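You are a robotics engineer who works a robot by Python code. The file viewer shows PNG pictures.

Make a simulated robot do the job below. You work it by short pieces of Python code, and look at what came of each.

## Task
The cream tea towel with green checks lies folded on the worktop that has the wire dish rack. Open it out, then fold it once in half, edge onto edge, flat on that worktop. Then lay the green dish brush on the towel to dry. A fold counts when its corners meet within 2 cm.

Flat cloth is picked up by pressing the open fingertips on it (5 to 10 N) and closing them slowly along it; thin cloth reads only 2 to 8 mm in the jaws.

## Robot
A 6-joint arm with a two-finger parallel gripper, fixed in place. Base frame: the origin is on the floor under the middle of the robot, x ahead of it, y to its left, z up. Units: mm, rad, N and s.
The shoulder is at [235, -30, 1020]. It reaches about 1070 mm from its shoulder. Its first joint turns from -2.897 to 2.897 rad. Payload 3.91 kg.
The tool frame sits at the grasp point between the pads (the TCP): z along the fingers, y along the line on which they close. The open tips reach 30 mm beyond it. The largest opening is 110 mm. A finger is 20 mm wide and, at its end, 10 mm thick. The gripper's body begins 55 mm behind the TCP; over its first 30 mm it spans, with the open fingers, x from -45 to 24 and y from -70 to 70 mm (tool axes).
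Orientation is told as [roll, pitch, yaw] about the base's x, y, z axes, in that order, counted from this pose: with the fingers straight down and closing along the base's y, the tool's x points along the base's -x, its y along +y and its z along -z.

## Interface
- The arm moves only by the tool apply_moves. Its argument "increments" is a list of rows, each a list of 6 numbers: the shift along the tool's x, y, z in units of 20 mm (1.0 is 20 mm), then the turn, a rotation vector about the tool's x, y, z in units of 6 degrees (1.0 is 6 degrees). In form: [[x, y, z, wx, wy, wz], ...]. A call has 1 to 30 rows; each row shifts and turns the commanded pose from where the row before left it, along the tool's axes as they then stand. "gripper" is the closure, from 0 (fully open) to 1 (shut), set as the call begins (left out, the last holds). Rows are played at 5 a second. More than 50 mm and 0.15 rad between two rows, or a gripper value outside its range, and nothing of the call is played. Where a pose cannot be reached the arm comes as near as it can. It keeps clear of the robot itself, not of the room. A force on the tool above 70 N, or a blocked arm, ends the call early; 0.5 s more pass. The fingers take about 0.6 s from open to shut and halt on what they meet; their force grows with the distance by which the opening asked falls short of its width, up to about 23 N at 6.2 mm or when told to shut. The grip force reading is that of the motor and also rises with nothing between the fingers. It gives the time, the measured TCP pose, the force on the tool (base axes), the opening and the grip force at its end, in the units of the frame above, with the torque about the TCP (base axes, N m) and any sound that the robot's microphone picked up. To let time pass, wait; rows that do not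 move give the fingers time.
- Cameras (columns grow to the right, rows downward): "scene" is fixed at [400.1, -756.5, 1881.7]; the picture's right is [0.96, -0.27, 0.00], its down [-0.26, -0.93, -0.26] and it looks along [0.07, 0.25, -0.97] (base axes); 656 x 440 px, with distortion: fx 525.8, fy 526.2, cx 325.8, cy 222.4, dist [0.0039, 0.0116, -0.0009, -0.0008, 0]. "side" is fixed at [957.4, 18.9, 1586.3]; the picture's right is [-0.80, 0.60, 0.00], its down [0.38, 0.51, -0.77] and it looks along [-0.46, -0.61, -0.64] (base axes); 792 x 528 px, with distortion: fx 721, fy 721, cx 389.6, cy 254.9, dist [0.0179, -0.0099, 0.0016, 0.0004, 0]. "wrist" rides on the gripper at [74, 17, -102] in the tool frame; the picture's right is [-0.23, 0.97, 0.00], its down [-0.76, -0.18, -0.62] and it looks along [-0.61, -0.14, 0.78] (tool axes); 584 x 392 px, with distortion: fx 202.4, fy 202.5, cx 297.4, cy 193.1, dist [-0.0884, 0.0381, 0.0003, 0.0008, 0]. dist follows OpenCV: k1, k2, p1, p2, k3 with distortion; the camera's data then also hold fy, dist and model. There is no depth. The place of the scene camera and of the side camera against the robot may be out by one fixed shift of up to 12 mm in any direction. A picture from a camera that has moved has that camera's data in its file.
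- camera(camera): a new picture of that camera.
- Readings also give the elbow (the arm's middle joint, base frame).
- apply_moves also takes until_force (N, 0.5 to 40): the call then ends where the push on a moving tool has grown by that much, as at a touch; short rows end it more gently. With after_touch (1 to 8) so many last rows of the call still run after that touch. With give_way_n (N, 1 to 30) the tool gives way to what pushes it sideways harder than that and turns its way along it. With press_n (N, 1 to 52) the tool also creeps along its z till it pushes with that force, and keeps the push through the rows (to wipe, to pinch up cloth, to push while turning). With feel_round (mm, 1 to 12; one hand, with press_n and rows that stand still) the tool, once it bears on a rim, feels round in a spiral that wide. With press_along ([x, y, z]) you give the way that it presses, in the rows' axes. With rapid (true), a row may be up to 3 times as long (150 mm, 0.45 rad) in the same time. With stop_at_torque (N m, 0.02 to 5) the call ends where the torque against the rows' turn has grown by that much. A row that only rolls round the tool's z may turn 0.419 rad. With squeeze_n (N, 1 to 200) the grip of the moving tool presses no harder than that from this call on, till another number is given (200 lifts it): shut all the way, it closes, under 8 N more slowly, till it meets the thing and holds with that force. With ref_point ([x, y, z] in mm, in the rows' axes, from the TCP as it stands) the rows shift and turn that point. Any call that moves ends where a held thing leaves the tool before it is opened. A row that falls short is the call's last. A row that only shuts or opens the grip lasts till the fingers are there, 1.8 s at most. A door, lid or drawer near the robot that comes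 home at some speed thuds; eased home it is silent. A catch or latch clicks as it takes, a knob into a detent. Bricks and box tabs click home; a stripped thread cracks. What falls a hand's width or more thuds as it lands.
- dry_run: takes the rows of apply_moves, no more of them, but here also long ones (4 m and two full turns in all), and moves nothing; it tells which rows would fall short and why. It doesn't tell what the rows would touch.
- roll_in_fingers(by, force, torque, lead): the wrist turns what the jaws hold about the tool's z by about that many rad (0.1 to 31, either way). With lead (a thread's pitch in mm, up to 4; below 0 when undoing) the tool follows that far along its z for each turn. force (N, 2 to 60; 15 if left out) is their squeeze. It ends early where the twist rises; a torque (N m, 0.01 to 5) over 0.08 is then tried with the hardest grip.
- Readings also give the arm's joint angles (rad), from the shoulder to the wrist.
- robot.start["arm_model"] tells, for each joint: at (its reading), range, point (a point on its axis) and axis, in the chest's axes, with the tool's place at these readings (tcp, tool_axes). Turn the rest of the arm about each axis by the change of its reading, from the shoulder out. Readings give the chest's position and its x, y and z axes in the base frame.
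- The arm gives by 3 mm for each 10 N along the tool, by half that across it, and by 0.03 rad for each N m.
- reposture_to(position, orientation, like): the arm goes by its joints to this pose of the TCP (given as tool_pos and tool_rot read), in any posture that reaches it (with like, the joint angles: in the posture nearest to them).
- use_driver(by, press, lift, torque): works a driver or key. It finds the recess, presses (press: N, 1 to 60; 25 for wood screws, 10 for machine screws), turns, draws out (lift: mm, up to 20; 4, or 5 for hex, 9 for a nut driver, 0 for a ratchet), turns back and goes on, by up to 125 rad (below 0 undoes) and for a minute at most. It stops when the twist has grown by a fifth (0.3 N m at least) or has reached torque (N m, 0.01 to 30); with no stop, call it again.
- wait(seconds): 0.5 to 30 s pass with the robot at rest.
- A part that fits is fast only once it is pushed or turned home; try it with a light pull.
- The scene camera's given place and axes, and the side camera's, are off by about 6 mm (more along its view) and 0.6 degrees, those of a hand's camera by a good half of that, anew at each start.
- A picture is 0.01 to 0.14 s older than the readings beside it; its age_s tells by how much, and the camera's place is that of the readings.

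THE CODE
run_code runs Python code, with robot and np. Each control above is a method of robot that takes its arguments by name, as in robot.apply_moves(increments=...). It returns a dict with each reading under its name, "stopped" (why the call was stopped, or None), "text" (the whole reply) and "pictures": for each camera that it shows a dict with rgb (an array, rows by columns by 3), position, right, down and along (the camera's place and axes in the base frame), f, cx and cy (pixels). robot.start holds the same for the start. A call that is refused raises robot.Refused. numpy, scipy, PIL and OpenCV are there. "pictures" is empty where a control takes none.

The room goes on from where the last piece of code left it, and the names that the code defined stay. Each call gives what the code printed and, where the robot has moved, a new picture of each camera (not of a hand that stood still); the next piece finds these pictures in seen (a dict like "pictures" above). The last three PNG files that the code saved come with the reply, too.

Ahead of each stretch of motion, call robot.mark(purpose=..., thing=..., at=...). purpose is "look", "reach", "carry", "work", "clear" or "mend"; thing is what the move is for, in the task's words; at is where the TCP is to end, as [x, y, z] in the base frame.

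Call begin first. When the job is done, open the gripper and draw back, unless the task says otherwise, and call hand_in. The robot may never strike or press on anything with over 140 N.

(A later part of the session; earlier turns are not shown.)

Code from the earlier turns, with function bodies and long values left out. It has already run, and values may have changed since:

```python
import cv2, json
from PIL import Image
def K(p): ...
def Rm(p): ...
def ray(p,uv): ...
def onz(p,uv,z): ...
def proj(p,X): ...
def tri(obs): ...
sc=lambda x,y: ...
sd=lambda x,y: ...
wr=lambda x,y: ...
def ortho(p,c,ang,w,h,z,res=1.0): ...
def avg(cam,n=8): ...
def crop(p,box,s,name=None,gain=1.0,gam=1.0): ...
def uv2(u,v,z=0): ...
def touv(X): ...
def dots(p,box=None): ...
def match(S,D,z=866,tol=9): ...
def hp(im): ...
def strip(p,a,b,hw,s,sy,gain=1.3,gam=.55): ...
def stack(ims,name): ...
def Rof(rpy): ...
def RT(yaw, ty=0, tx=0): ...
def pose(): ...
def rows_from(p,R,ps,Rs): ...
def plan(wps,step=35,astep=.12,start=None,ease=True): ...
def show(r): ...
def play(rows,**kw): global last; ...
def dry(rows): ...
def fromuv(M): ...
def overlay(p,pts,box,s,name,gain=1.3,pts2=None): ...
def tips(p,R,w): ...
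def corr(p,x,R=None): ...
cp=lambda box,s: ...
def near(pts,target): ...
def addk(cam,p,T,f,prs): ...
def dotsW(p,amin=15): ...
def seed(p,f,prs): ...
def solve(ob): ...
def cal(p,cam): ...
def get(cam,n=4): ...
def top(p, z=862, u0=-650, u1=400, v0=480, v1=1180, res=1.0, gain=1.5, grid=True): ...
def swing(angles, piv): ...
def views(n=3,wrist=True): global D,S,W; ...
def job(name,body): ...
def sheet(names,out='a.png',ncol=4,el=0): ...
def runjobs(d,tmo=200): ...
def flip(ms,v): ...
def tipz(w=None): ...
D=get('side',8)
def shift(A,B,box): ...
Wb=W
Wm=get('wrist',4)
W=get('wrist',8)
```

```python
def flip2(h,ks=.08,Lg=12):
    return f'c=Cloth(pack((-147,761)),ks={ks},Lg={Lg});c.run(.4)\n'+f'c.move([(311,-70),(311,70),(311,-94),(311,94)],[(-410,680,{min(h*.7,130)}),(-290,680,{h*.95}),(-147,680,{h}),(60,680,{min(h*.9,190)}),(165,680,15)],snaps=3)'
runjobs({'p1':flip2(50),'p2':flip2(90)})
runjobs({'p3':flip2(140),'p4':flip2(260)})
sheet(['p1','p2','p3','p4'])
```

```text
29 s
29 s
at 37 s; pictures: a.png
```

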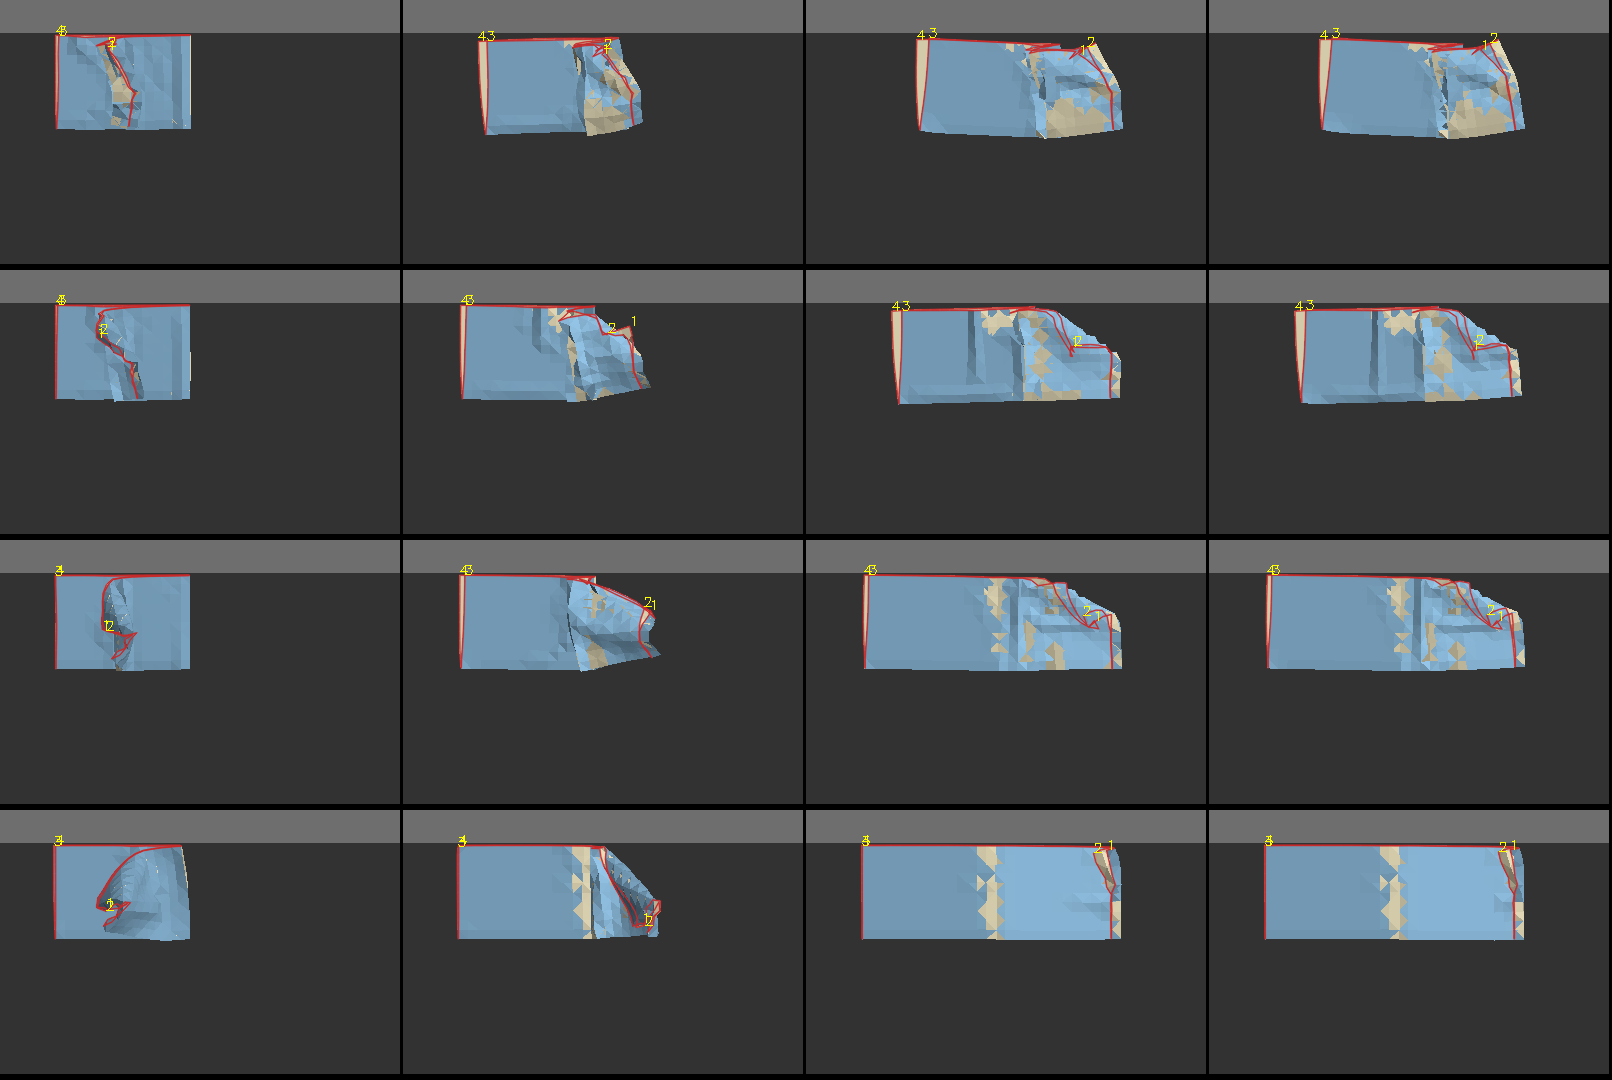

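```python
def TP(u,v,z,R): return (uv2(u,v,z)-30*R[:,2],R)
def arc(phis,leans,v=680,R=292,uc=-147): return [TP(uc+R*np.cos(np.radians(f)),v,863+R*np.sin(np.radians(f)),RT(-45,0,l)) for f,l in zip(phis,leans)]
robot.mark(purpose='work',thing='tea towel',at=TP(150,680,868,RT(-45,0,30))[0].tolist())
play(plan(arc([174,165,155,145,135],[-1,-1,0,0,0]),step=24))
views()
crop(D,(370,30,580,290),4,'a.png',1.5,.9);
```

```text
t 40.1 uvz [-350.72  679.39 1098.7 ] rot [  0.     0.   -44.81] F [-0.1, 0.2, -0.8] T [0.03, -0.04, 0.0] w 6.2 ff 21.1 stop None q [1.576, 0.579, 0.0, 1.21, 0.0, 1.351, -0.792]
at 41 s; pictures: scene, wrist, side, a.png
```

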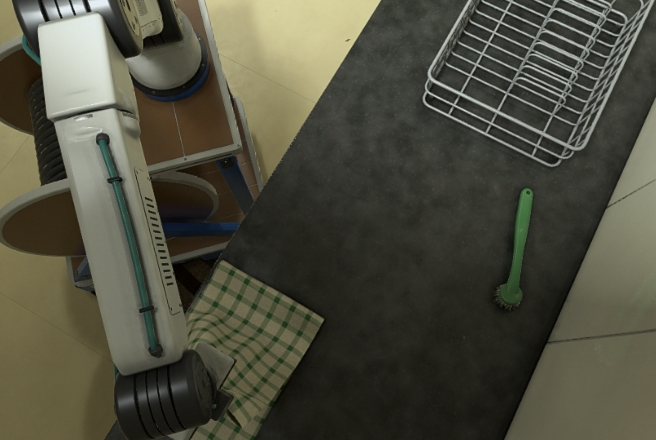

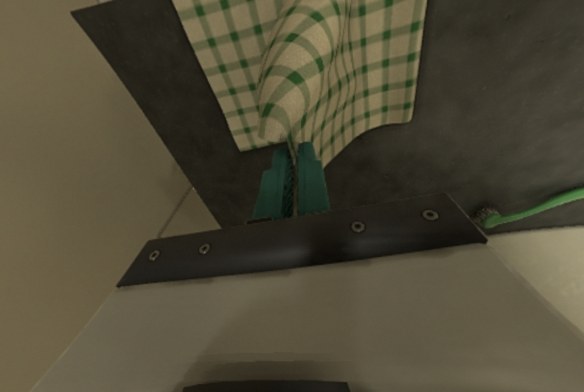

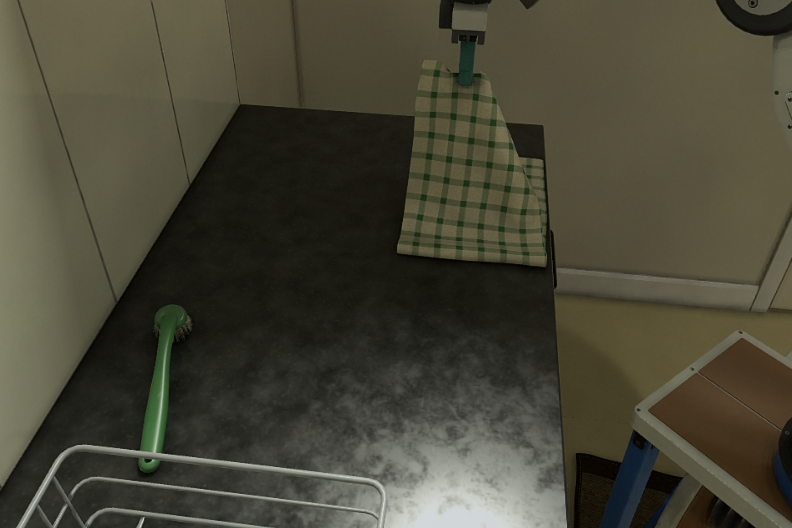

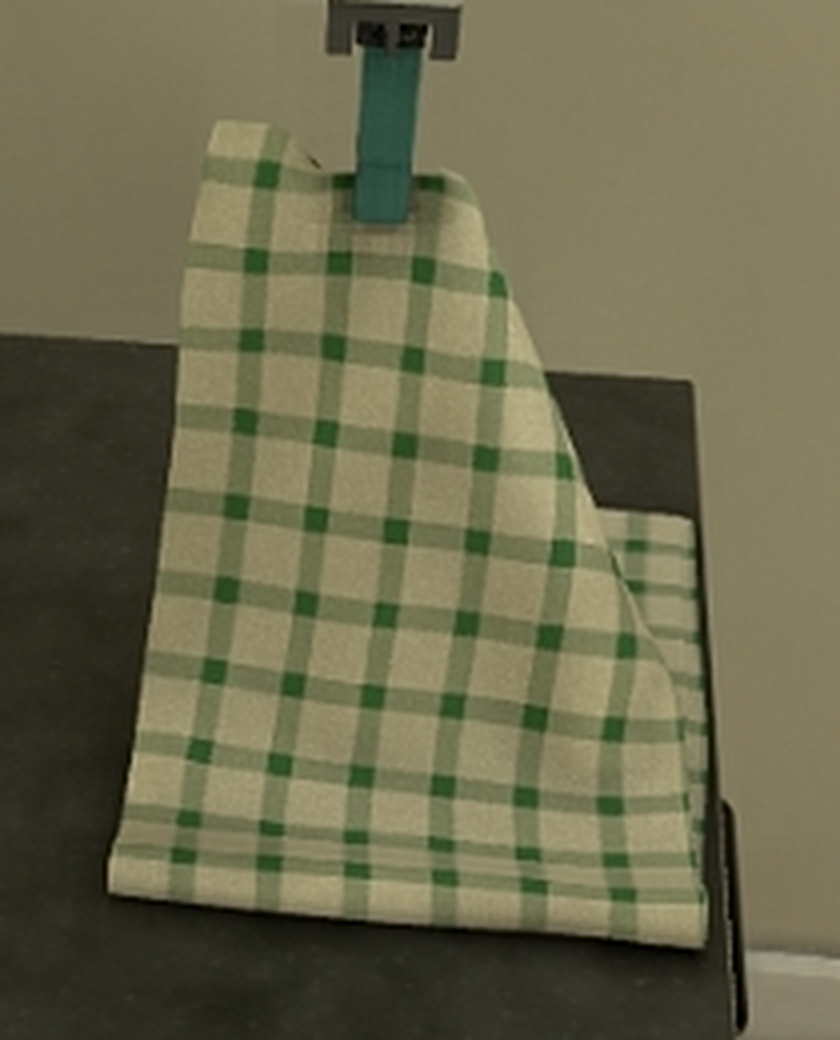

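```python
play(plan(arc([120,105,90,75,60,45,32],[0,2,5,10,15,20,25],R=292),step=38))
views()
stack([top(S,864,-560,340,490,880),top(D,864,-560,340,490,880)],'a.png')
```

```text
t 44.5 uvz [ 111.79  682.29 1044.5 ] rot [-25.21   0.23 -45.15] F [0.1, 0.2, -0.6] T [0.06, -0.01, 0.0] w 5.9 ff 20.4 stop None q [0.677, 0.18, 0.0, 1.981, -0.497, 1.091, 0.368]
at 45 s; pictures: scene, wrist, side, a.png
```

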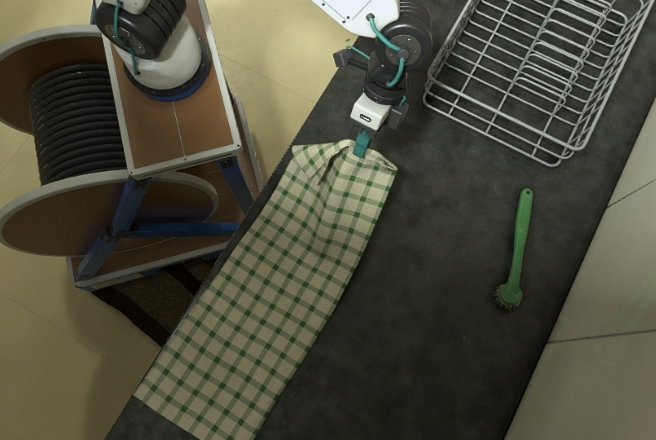

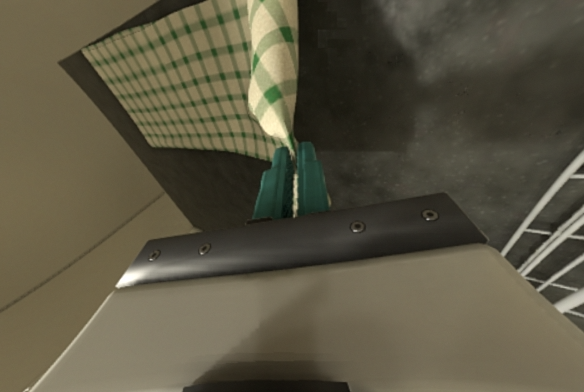

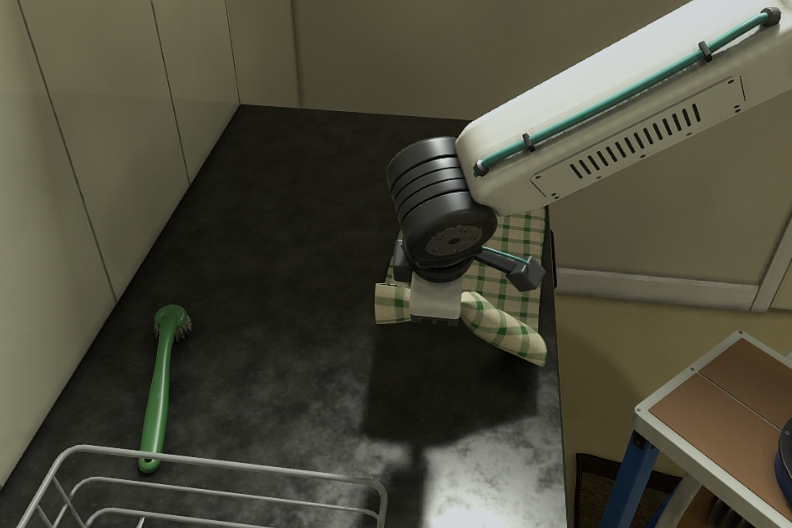

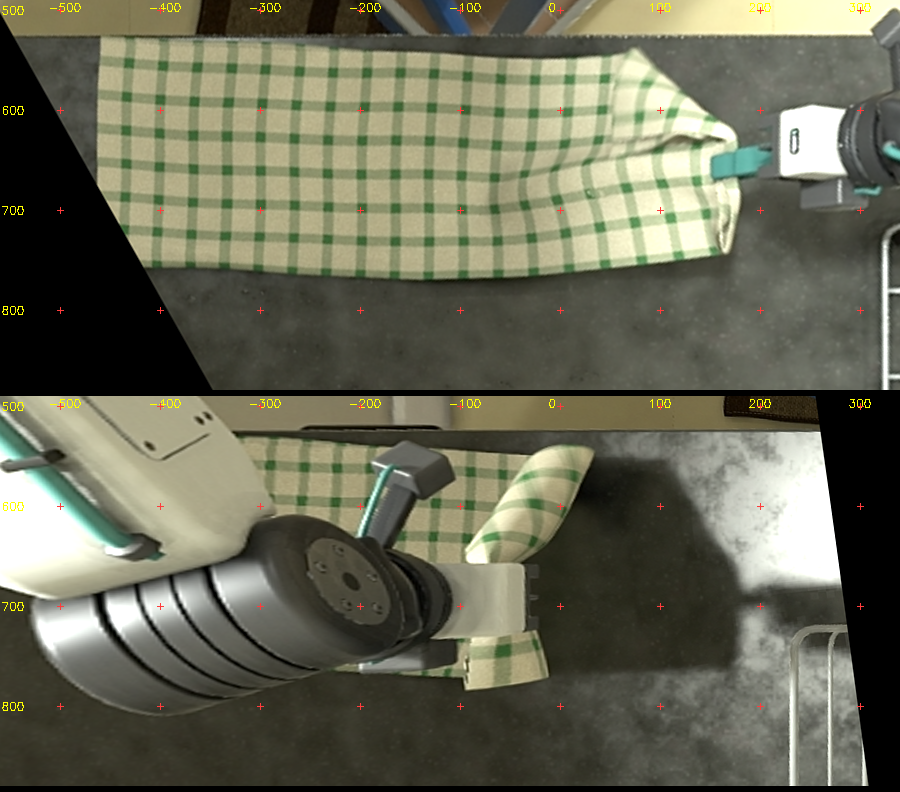

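```python
S=get('scene',8);D=get('side',8)
stack([crop(S,(275,115,415,240),6,None,1.4,.9),crop(D,(365,265,565,380),4.2,None,1.5,.9)],'a.png')
```

```text
at 46 s; pictures: a.png
```

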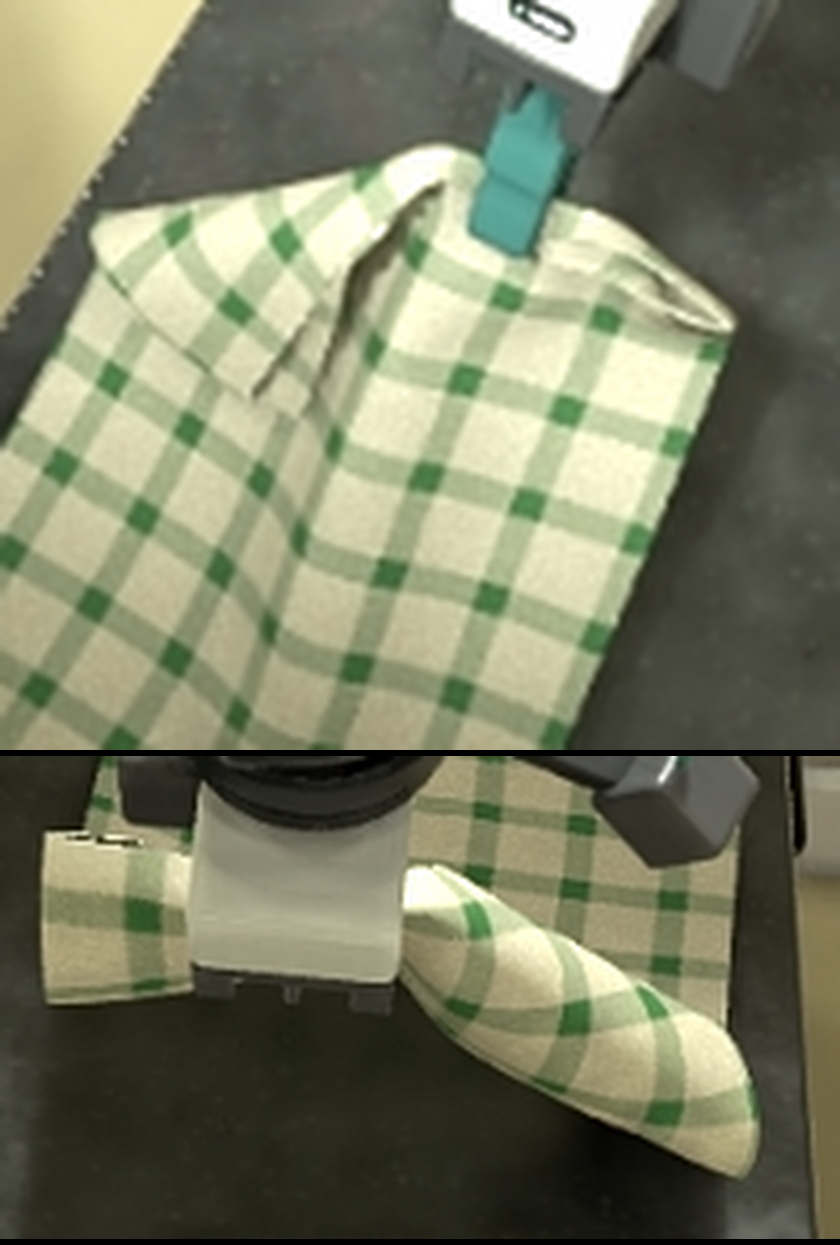

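```python
play(plan([TP(135,679,960,RT(-45,0,29)),TP(157,678,905,RT(-45,0,32)),TP(164,678,874,RT(-45,0,34))],step=26))
views()
stack([top(S,864,-560,340,490,880),crop(S,(275,105,415,230),6,None,1.4,.9)],'a.png')
```

```text
t 48.4 uvz [180.88 678.68 898.8 ] rot [-33.69  -0.17 -44.98] F [-0.2, -0.5, -0.6] T [0.0, 0.0, -0.03] w 5.8 ff 19.7 stop None q [0.49, 0.447, 0.0, 2.056, -0.707, 0.96, 0.806]
at 48 s; pictures: scene, wrist, side, a.png
```

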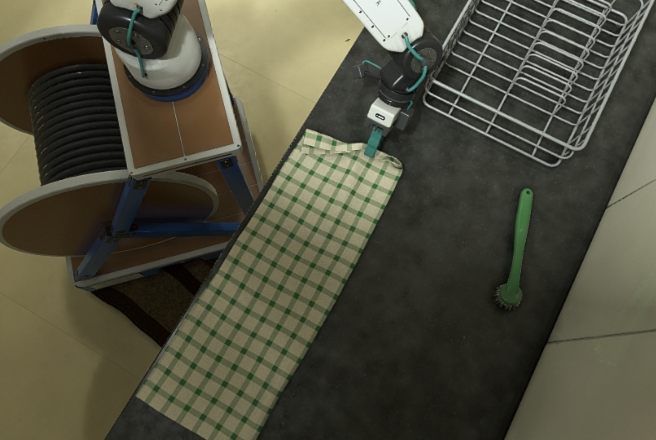

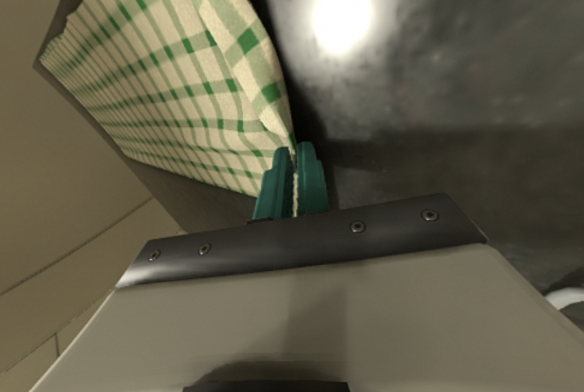

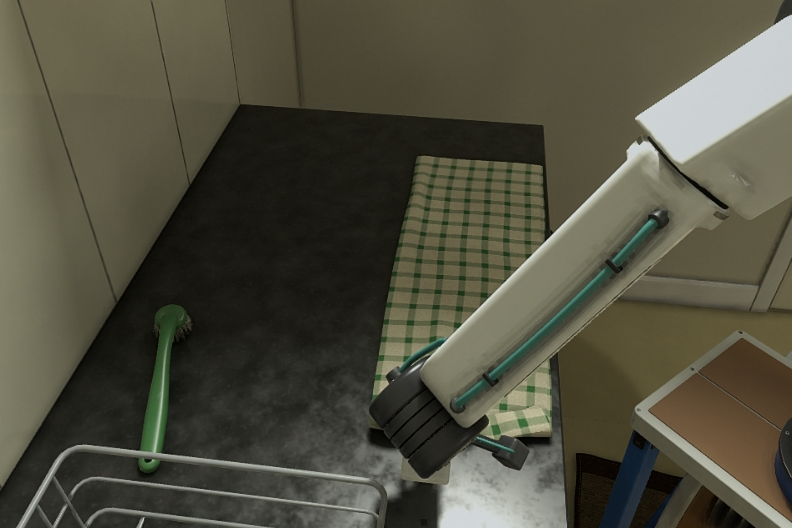

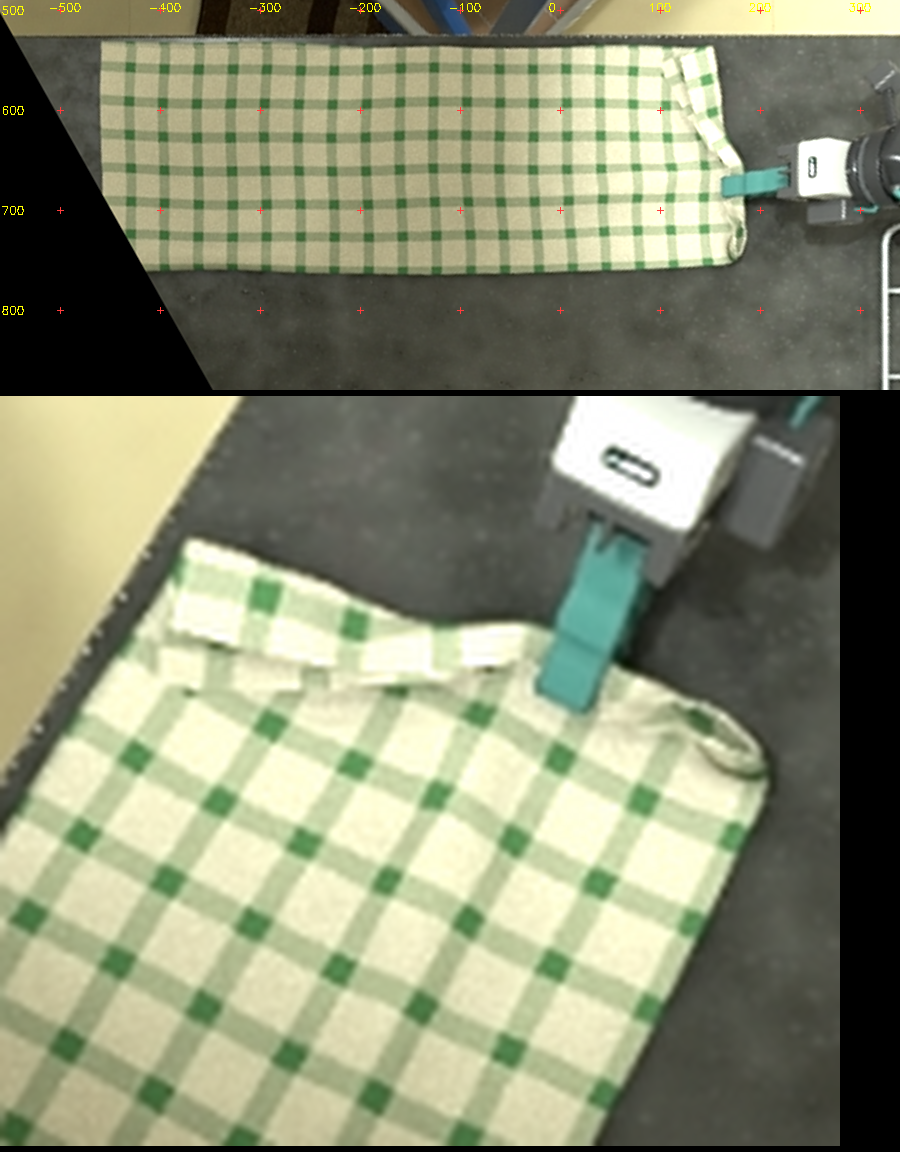

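```python
robot.mark(purpose='clear',thing='tea towel',at=uv2(215,660,965).tolist())
play([[0,0,-.1,0,0,0],[0]*6,[0]*6],gripper=1-26/110,squeeze_n=200)
play(plan([TP(190,678,898,RT(-45,0,30)),TP(212,660,935,RT(-45,0,12))],step=22))
views()
stack([top(S,862,-560,340,490,880),top(D,862,-560,340,490,880)],'a.png')
```

```text
t 49.0 uvz [180.45 678.68 901.6 ] rot [-34.15  -0.4  -44.92] F [-0.1, -0.4, -0.1] T [0.04, 0.01, 0.01] w 25.5 ff 0.0 stop None q [0.485, 0.445, 0.0, 2.058, -0.714, 0.965, 0.815]
t 50.8 uvz [219.49 658.03 963.7 ] rot [-12.15   0.   -44.86] F [0.0, 0.6, 0.5] T [0.02, 0.04, -0.02] w 25.5 ff 0.0 stop None q [0.541, 0.239, 0.0, 2.084, -0.265, 0.888, 0.415]
at 51 s; pictures: scene, wrist, side, a.png
```

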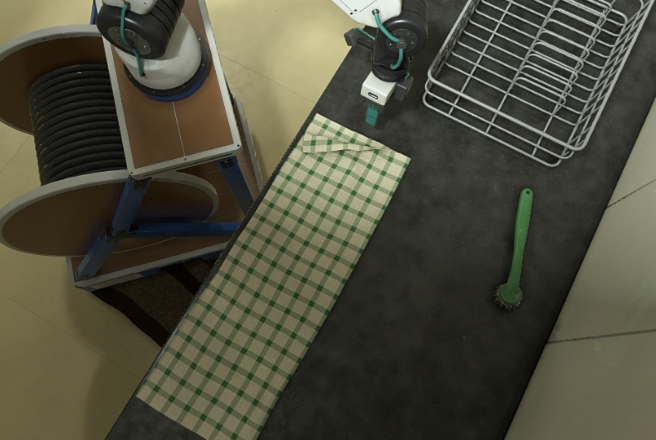

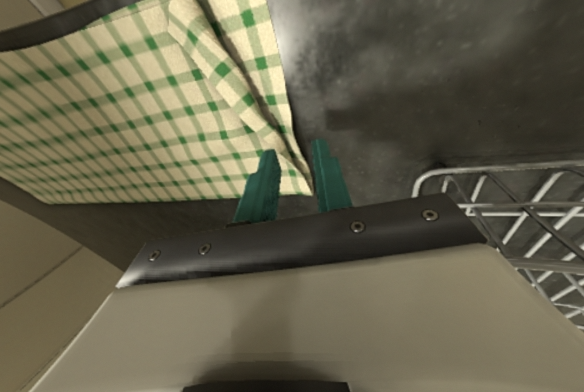

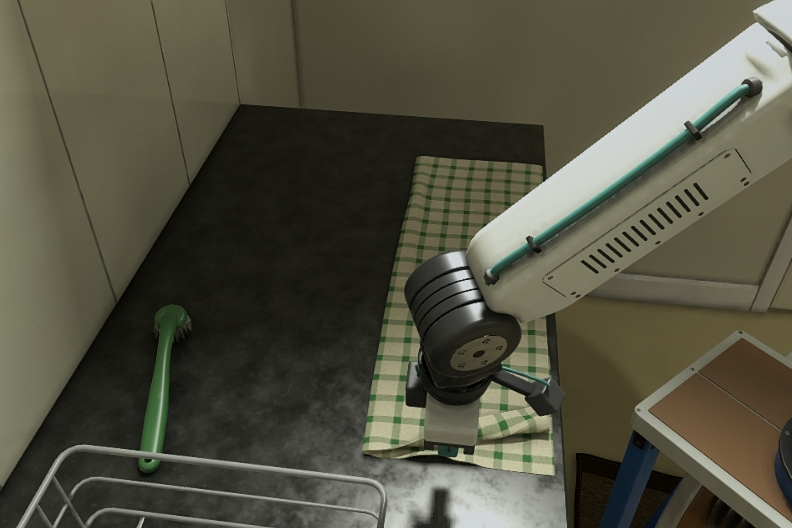

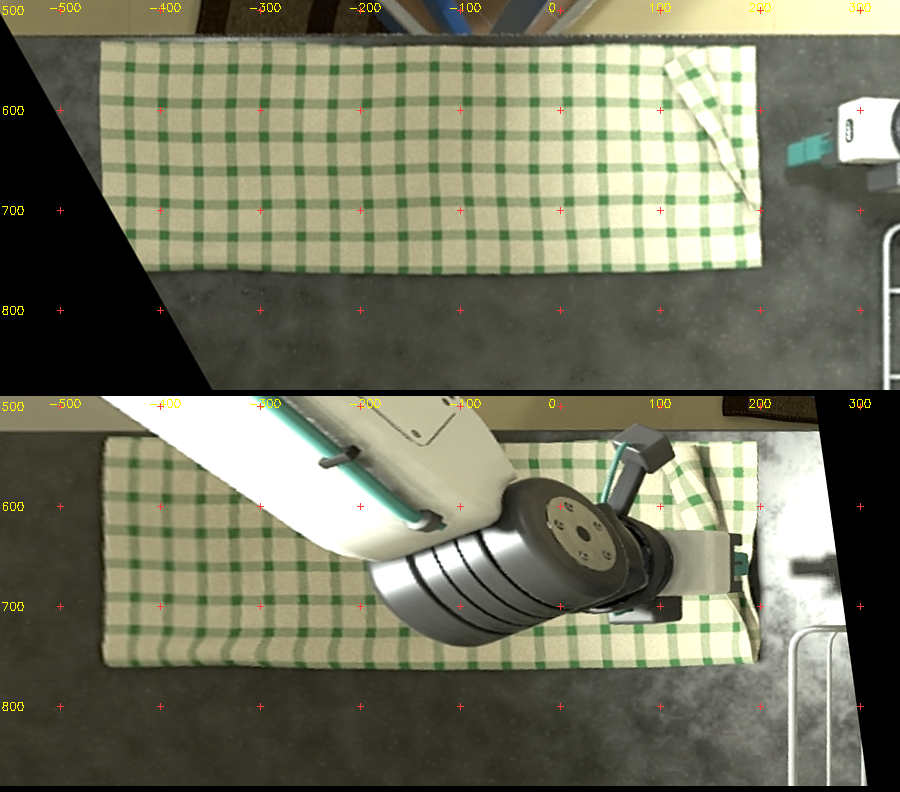

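```python
S=get('scene',8);D=get('side',8);W=get('wrist',8)
Image.fromarray(np.hstack([top(S,868,70,220,510,730,res=.33,gain=1.2),top(W,868,70,220,510,730,res=.33,gain=1.1),top(D,868,70,220,510,730,res=.33,gain=1.3)])).save('b.png')
ps='c=Cloth(strip((-130,762)),ks=.08,Lg=14);c.run(.4)\n'
def c2(h,du): return ps+f'c.move([(311,211)],[({181-du*.6},610,{h*.7}),({181-du},762,{h}),({181-du*.6},915,{h*.7}),(178,970,15)],snaps=3)'
runjobs({'s1':c2(205,0),'s2':c2(120,0)})
runjobs({'s3':c2(260,120),'s4':c2(60,0)})
sheet(['s1','s2','s3','s4'])
```

```text
14 s
18 s
at 51 s; pictures: b.png, a.png
```

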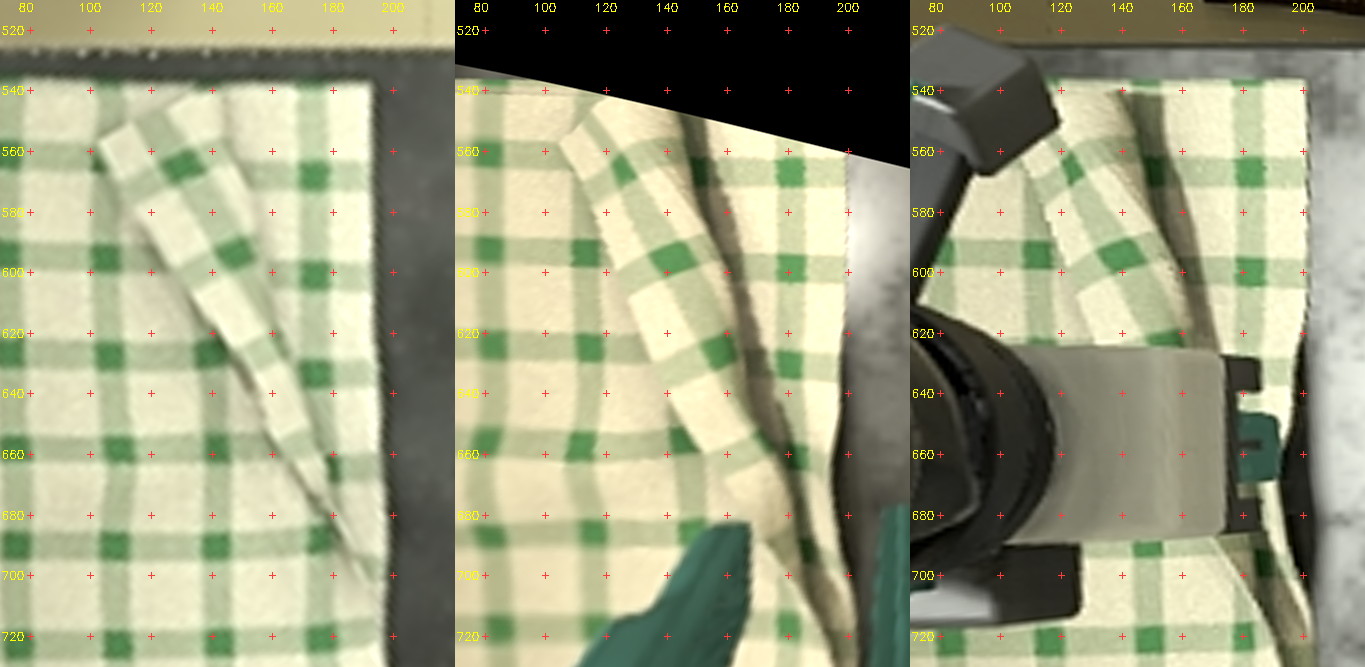

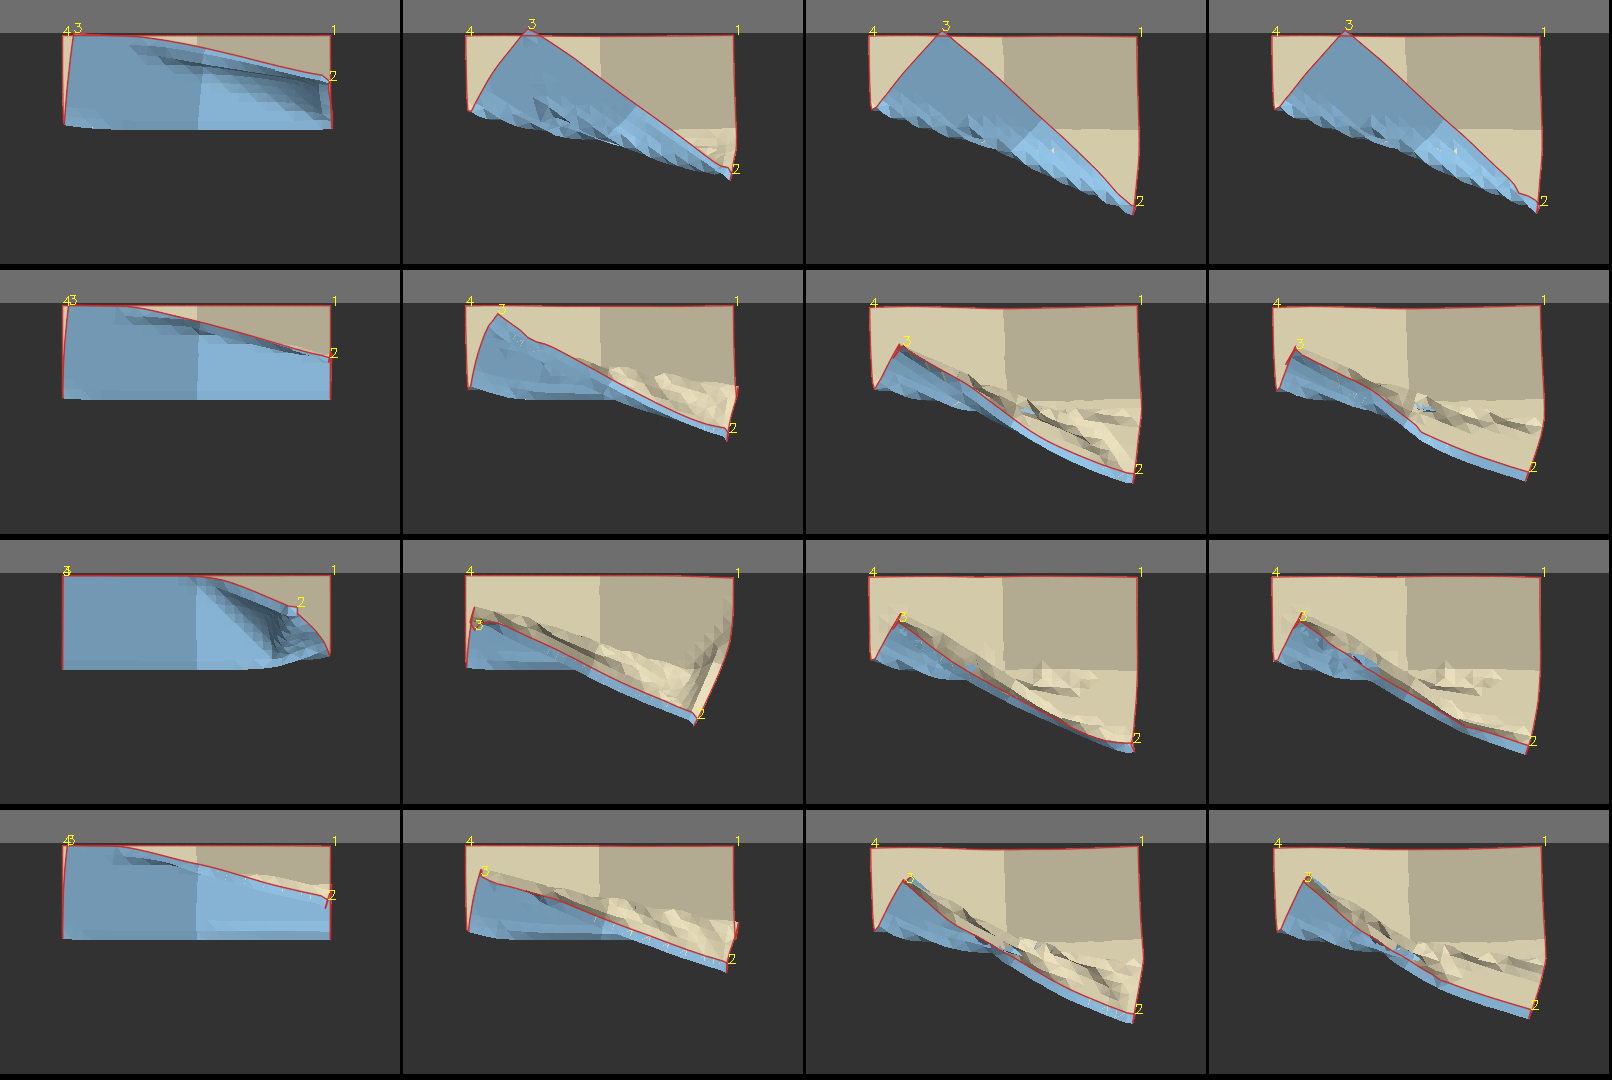

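```python
robot.mark(purpose='reach',thing='tea towel',at=uv2(130,562,895.5).tolist())
play(plan([TP(150,582,915,RT(-27,0,2)),TP(130,562,886,RT(-23))],step=28),gripper=1-58/110)
W=get('wrist',6);print(tipz())
Image.fromarray(np.hstack([top(W,863,70,220,510,660,res=.25,gain=1.1),top(W,872,70,220,510,660,res=.25,gain=1.1)])).save('a.png')
```

```text
t 52.9 uvz [131.38 563.14 915.1 ] rot [  0.23  -0.06 -22.92] F [-0.2, 1.2, 0.1] T [-0.02, -0.01, 0.01] w 57.6 ff 0.1 stop None q [0.824, 0.11, 0.0, 2.4, 0.005, 0.632, -0.428]
[[102.96 574.7  884.98]
 [160.04 551.54 885.22]]
at 53 s; pictures: scene, wrist, side, a.png
```

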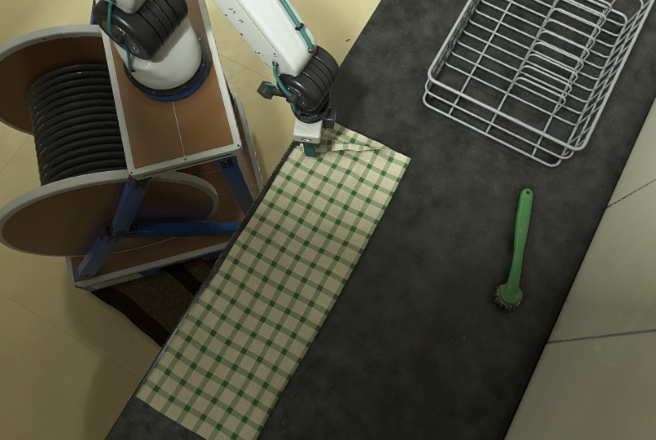

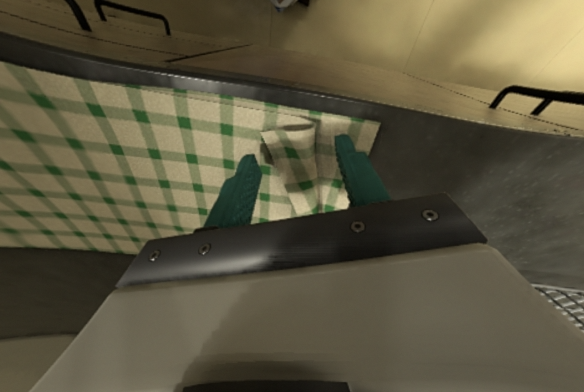

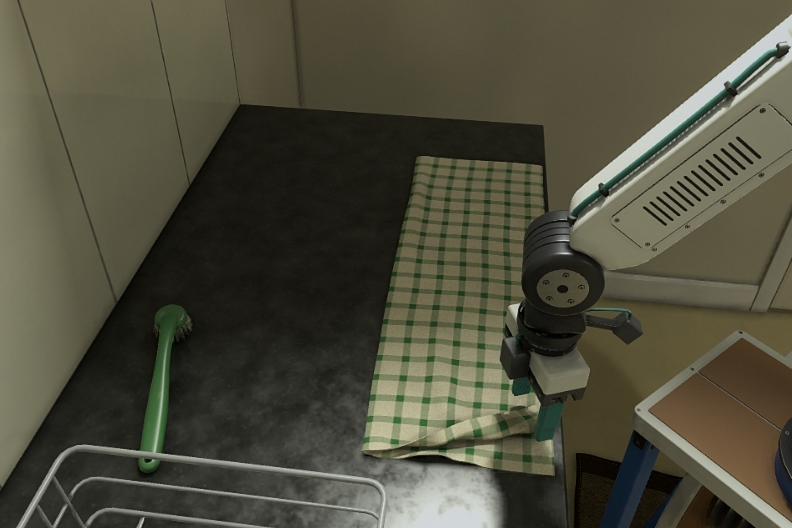

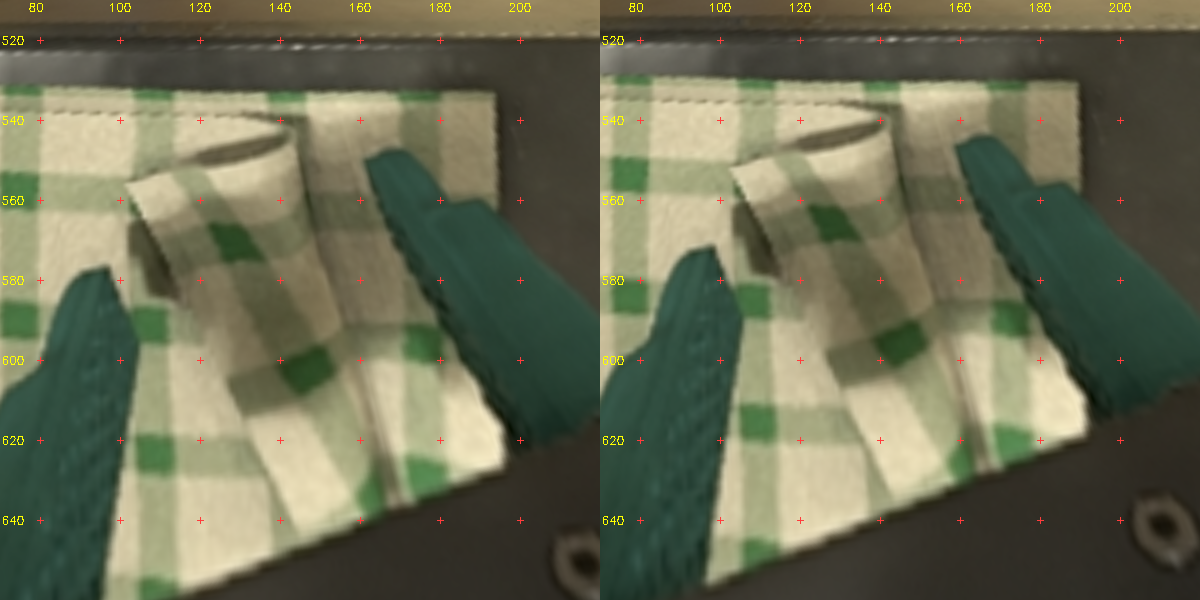

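```python
play(plan([TP(128,561,864.5,RT(-23))],step=8),until_force=2);print(tipz())
play(np.zeros((2,6)),gripper=1-25/110,squeeze_n=6)
Wm=get('wrist',3)
play(np.zeros((3,6)),gripper=1,squeeze_n=20);print(tipz())
W=get('wrist',4)
Image.fromarray(np.hstack([crop(Wm,(215,75,375,222),4,None,1.1,1),crop(W,(215,75,375,222),4,None,1.1,1)])).save('a.png')
```

```text
t 54.2 uvz [127.21 560.95 895.7 ] rot [  0.23  -0.06 -22.92] F [-0.2, 0.2, 0.1] T [0.01, -0.02, -0.05] w 57.6 ff 0.1 stop None q [0.834, 0.152, 0.0, 2.417, 0.005, 0.574, -0.436]
[[ 98.79 572.51 865.58]
 [155.87 549.35 865.82]]
t 59.6 uvz [127.   560.88 895.2 ] rot [  0.23   0.06 -22.92] F [-0.3, 0.4, 1.3] T [0.0, 0.0, -0.04] w 25.2 ff 0.3 stop None q [0.834, 0.152, 0.0, 2.417, 0.003, 0.574, -0.436]
t 61.2 uvz [127.   561.16 895.9 ] rot [  0.23   0.06 -22.92] F [0.2, 0.7, 1.1] T [-0.05, 0.02, -0.01] w 3.0 ff 22.9 stop None q [0.834, 0.152, 0.0, 2.416, 0.003, 0.578, -0.435]
[[123.85 562.4  865.89]
 [130.34 559.77 865.91]]
at 61 s; pictures: scene, wrist, side, a.png
```

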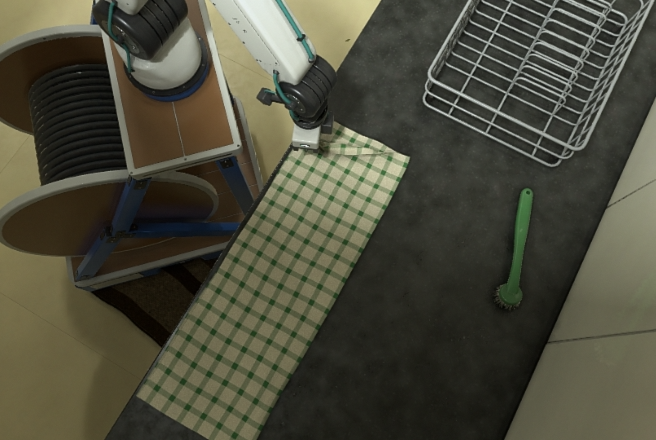

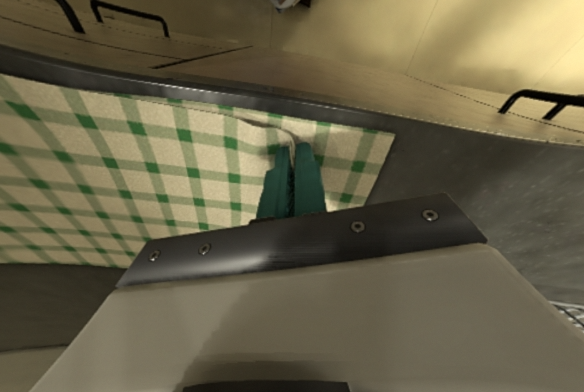

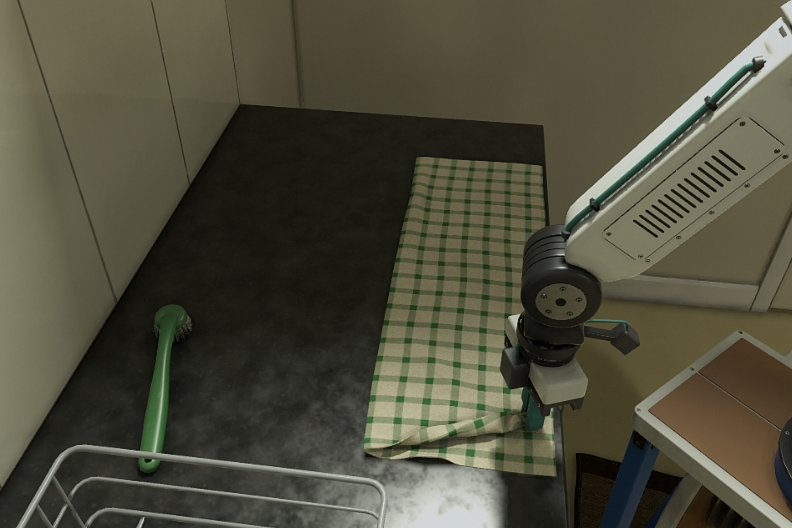

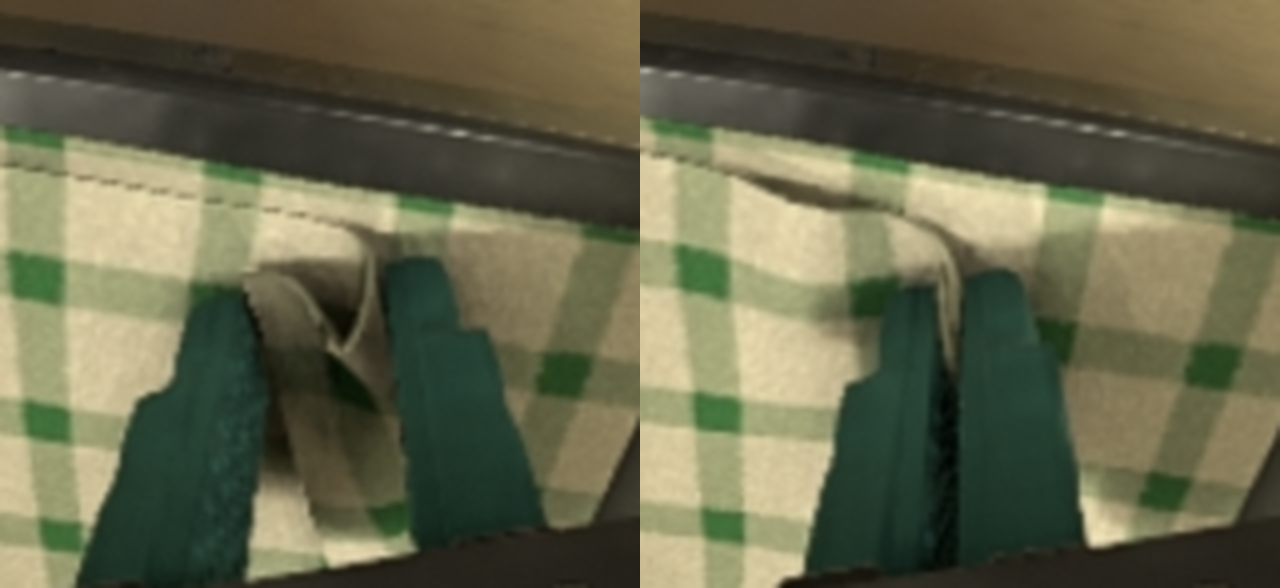

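```python
def arcv(phis,yaws,us,R=203,vc=762): return [TP(u,vc+R*np.cos(np.radians(f)),863+R*np.sin(np.radians(f)),RT(y)) for f,y,u in zip(phis,yaws,us)]
wps=arcv([170,155,135,112,90,68,45,28,14],[-20,-8,10,30,50,70,92,108,118],[130,133,136,137,137,137,137,137,138])
rows=plan(wps,step=34,astep=.135);print(len(rows));dry(rows)
robot.mark(purpose='work',thing='tea towel',at=uv2(138,972,897).tolist())
play(rows)
views()
stack([top(S,862,-560,340,490,1080)],'a.png')
```

```text
21
every row is in reach
t 65.9 uvz [135.55 958.77 937.9 ] rot [  0.06   0.29 117.74] F [0.5, -1.0, 0.7] T [0.01, 0.01, -0.04] w 2.5 ff 22.3 stop None q [0.798, 0.876, 0.0, 1.072, -0.002, 1.19, -2.852]
at 66 s; pictures: scene, wrist, side, a.png
```

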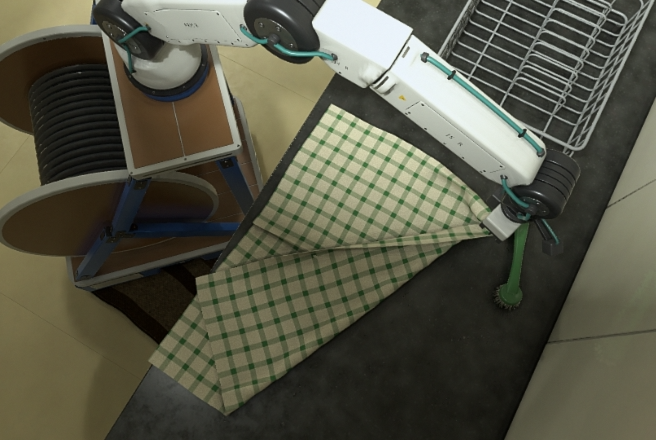

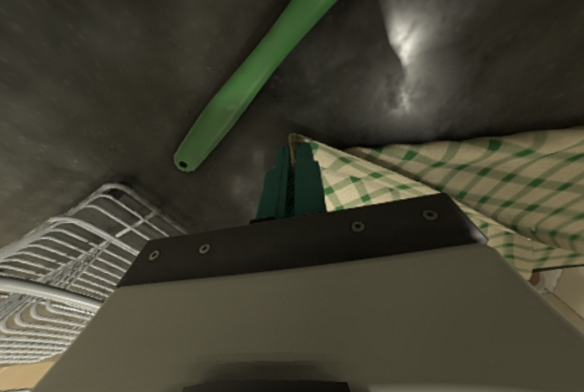

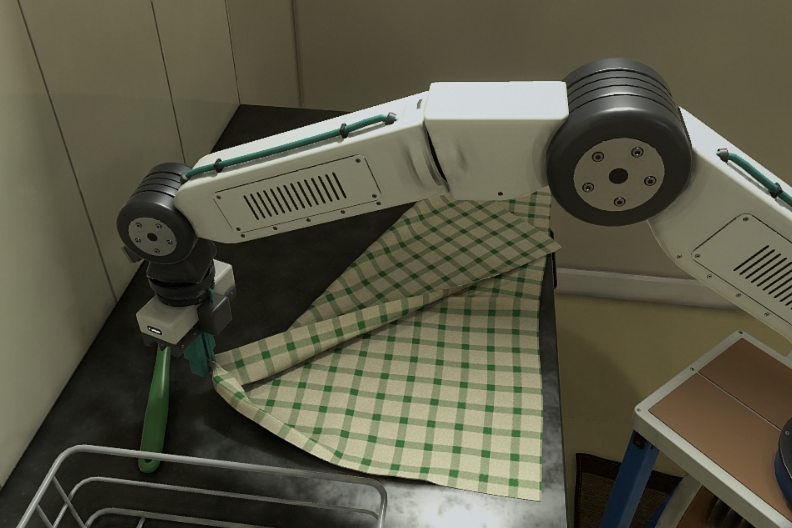

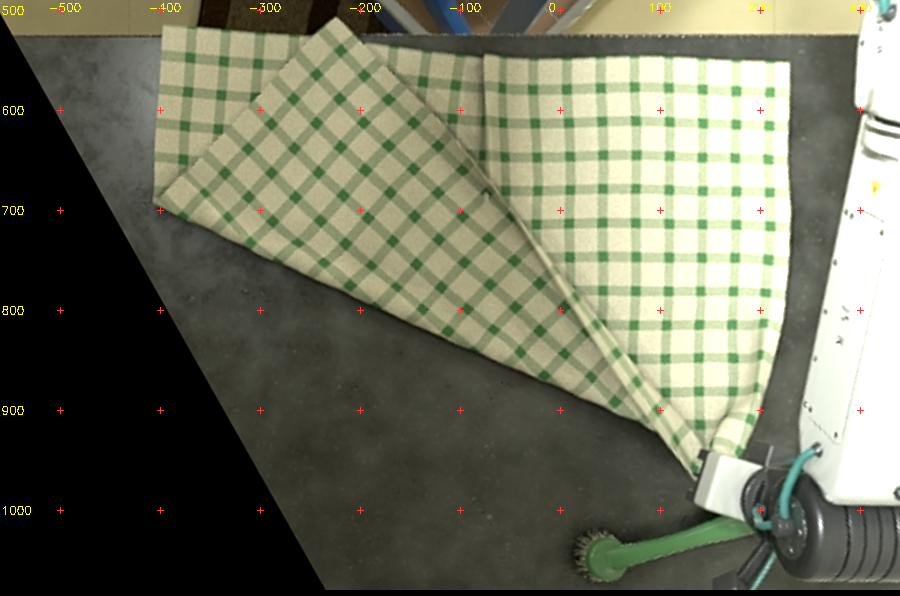

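```python
S=get('scene',6);D=get('side',6)
stack([crop(D,(150,280,400,490),4,None,1.5,.9),crop(S,(190,205,330,300),7,None,1.5,.9)],'a.png')
```

```text
at 66 s; pictures: a.png
```

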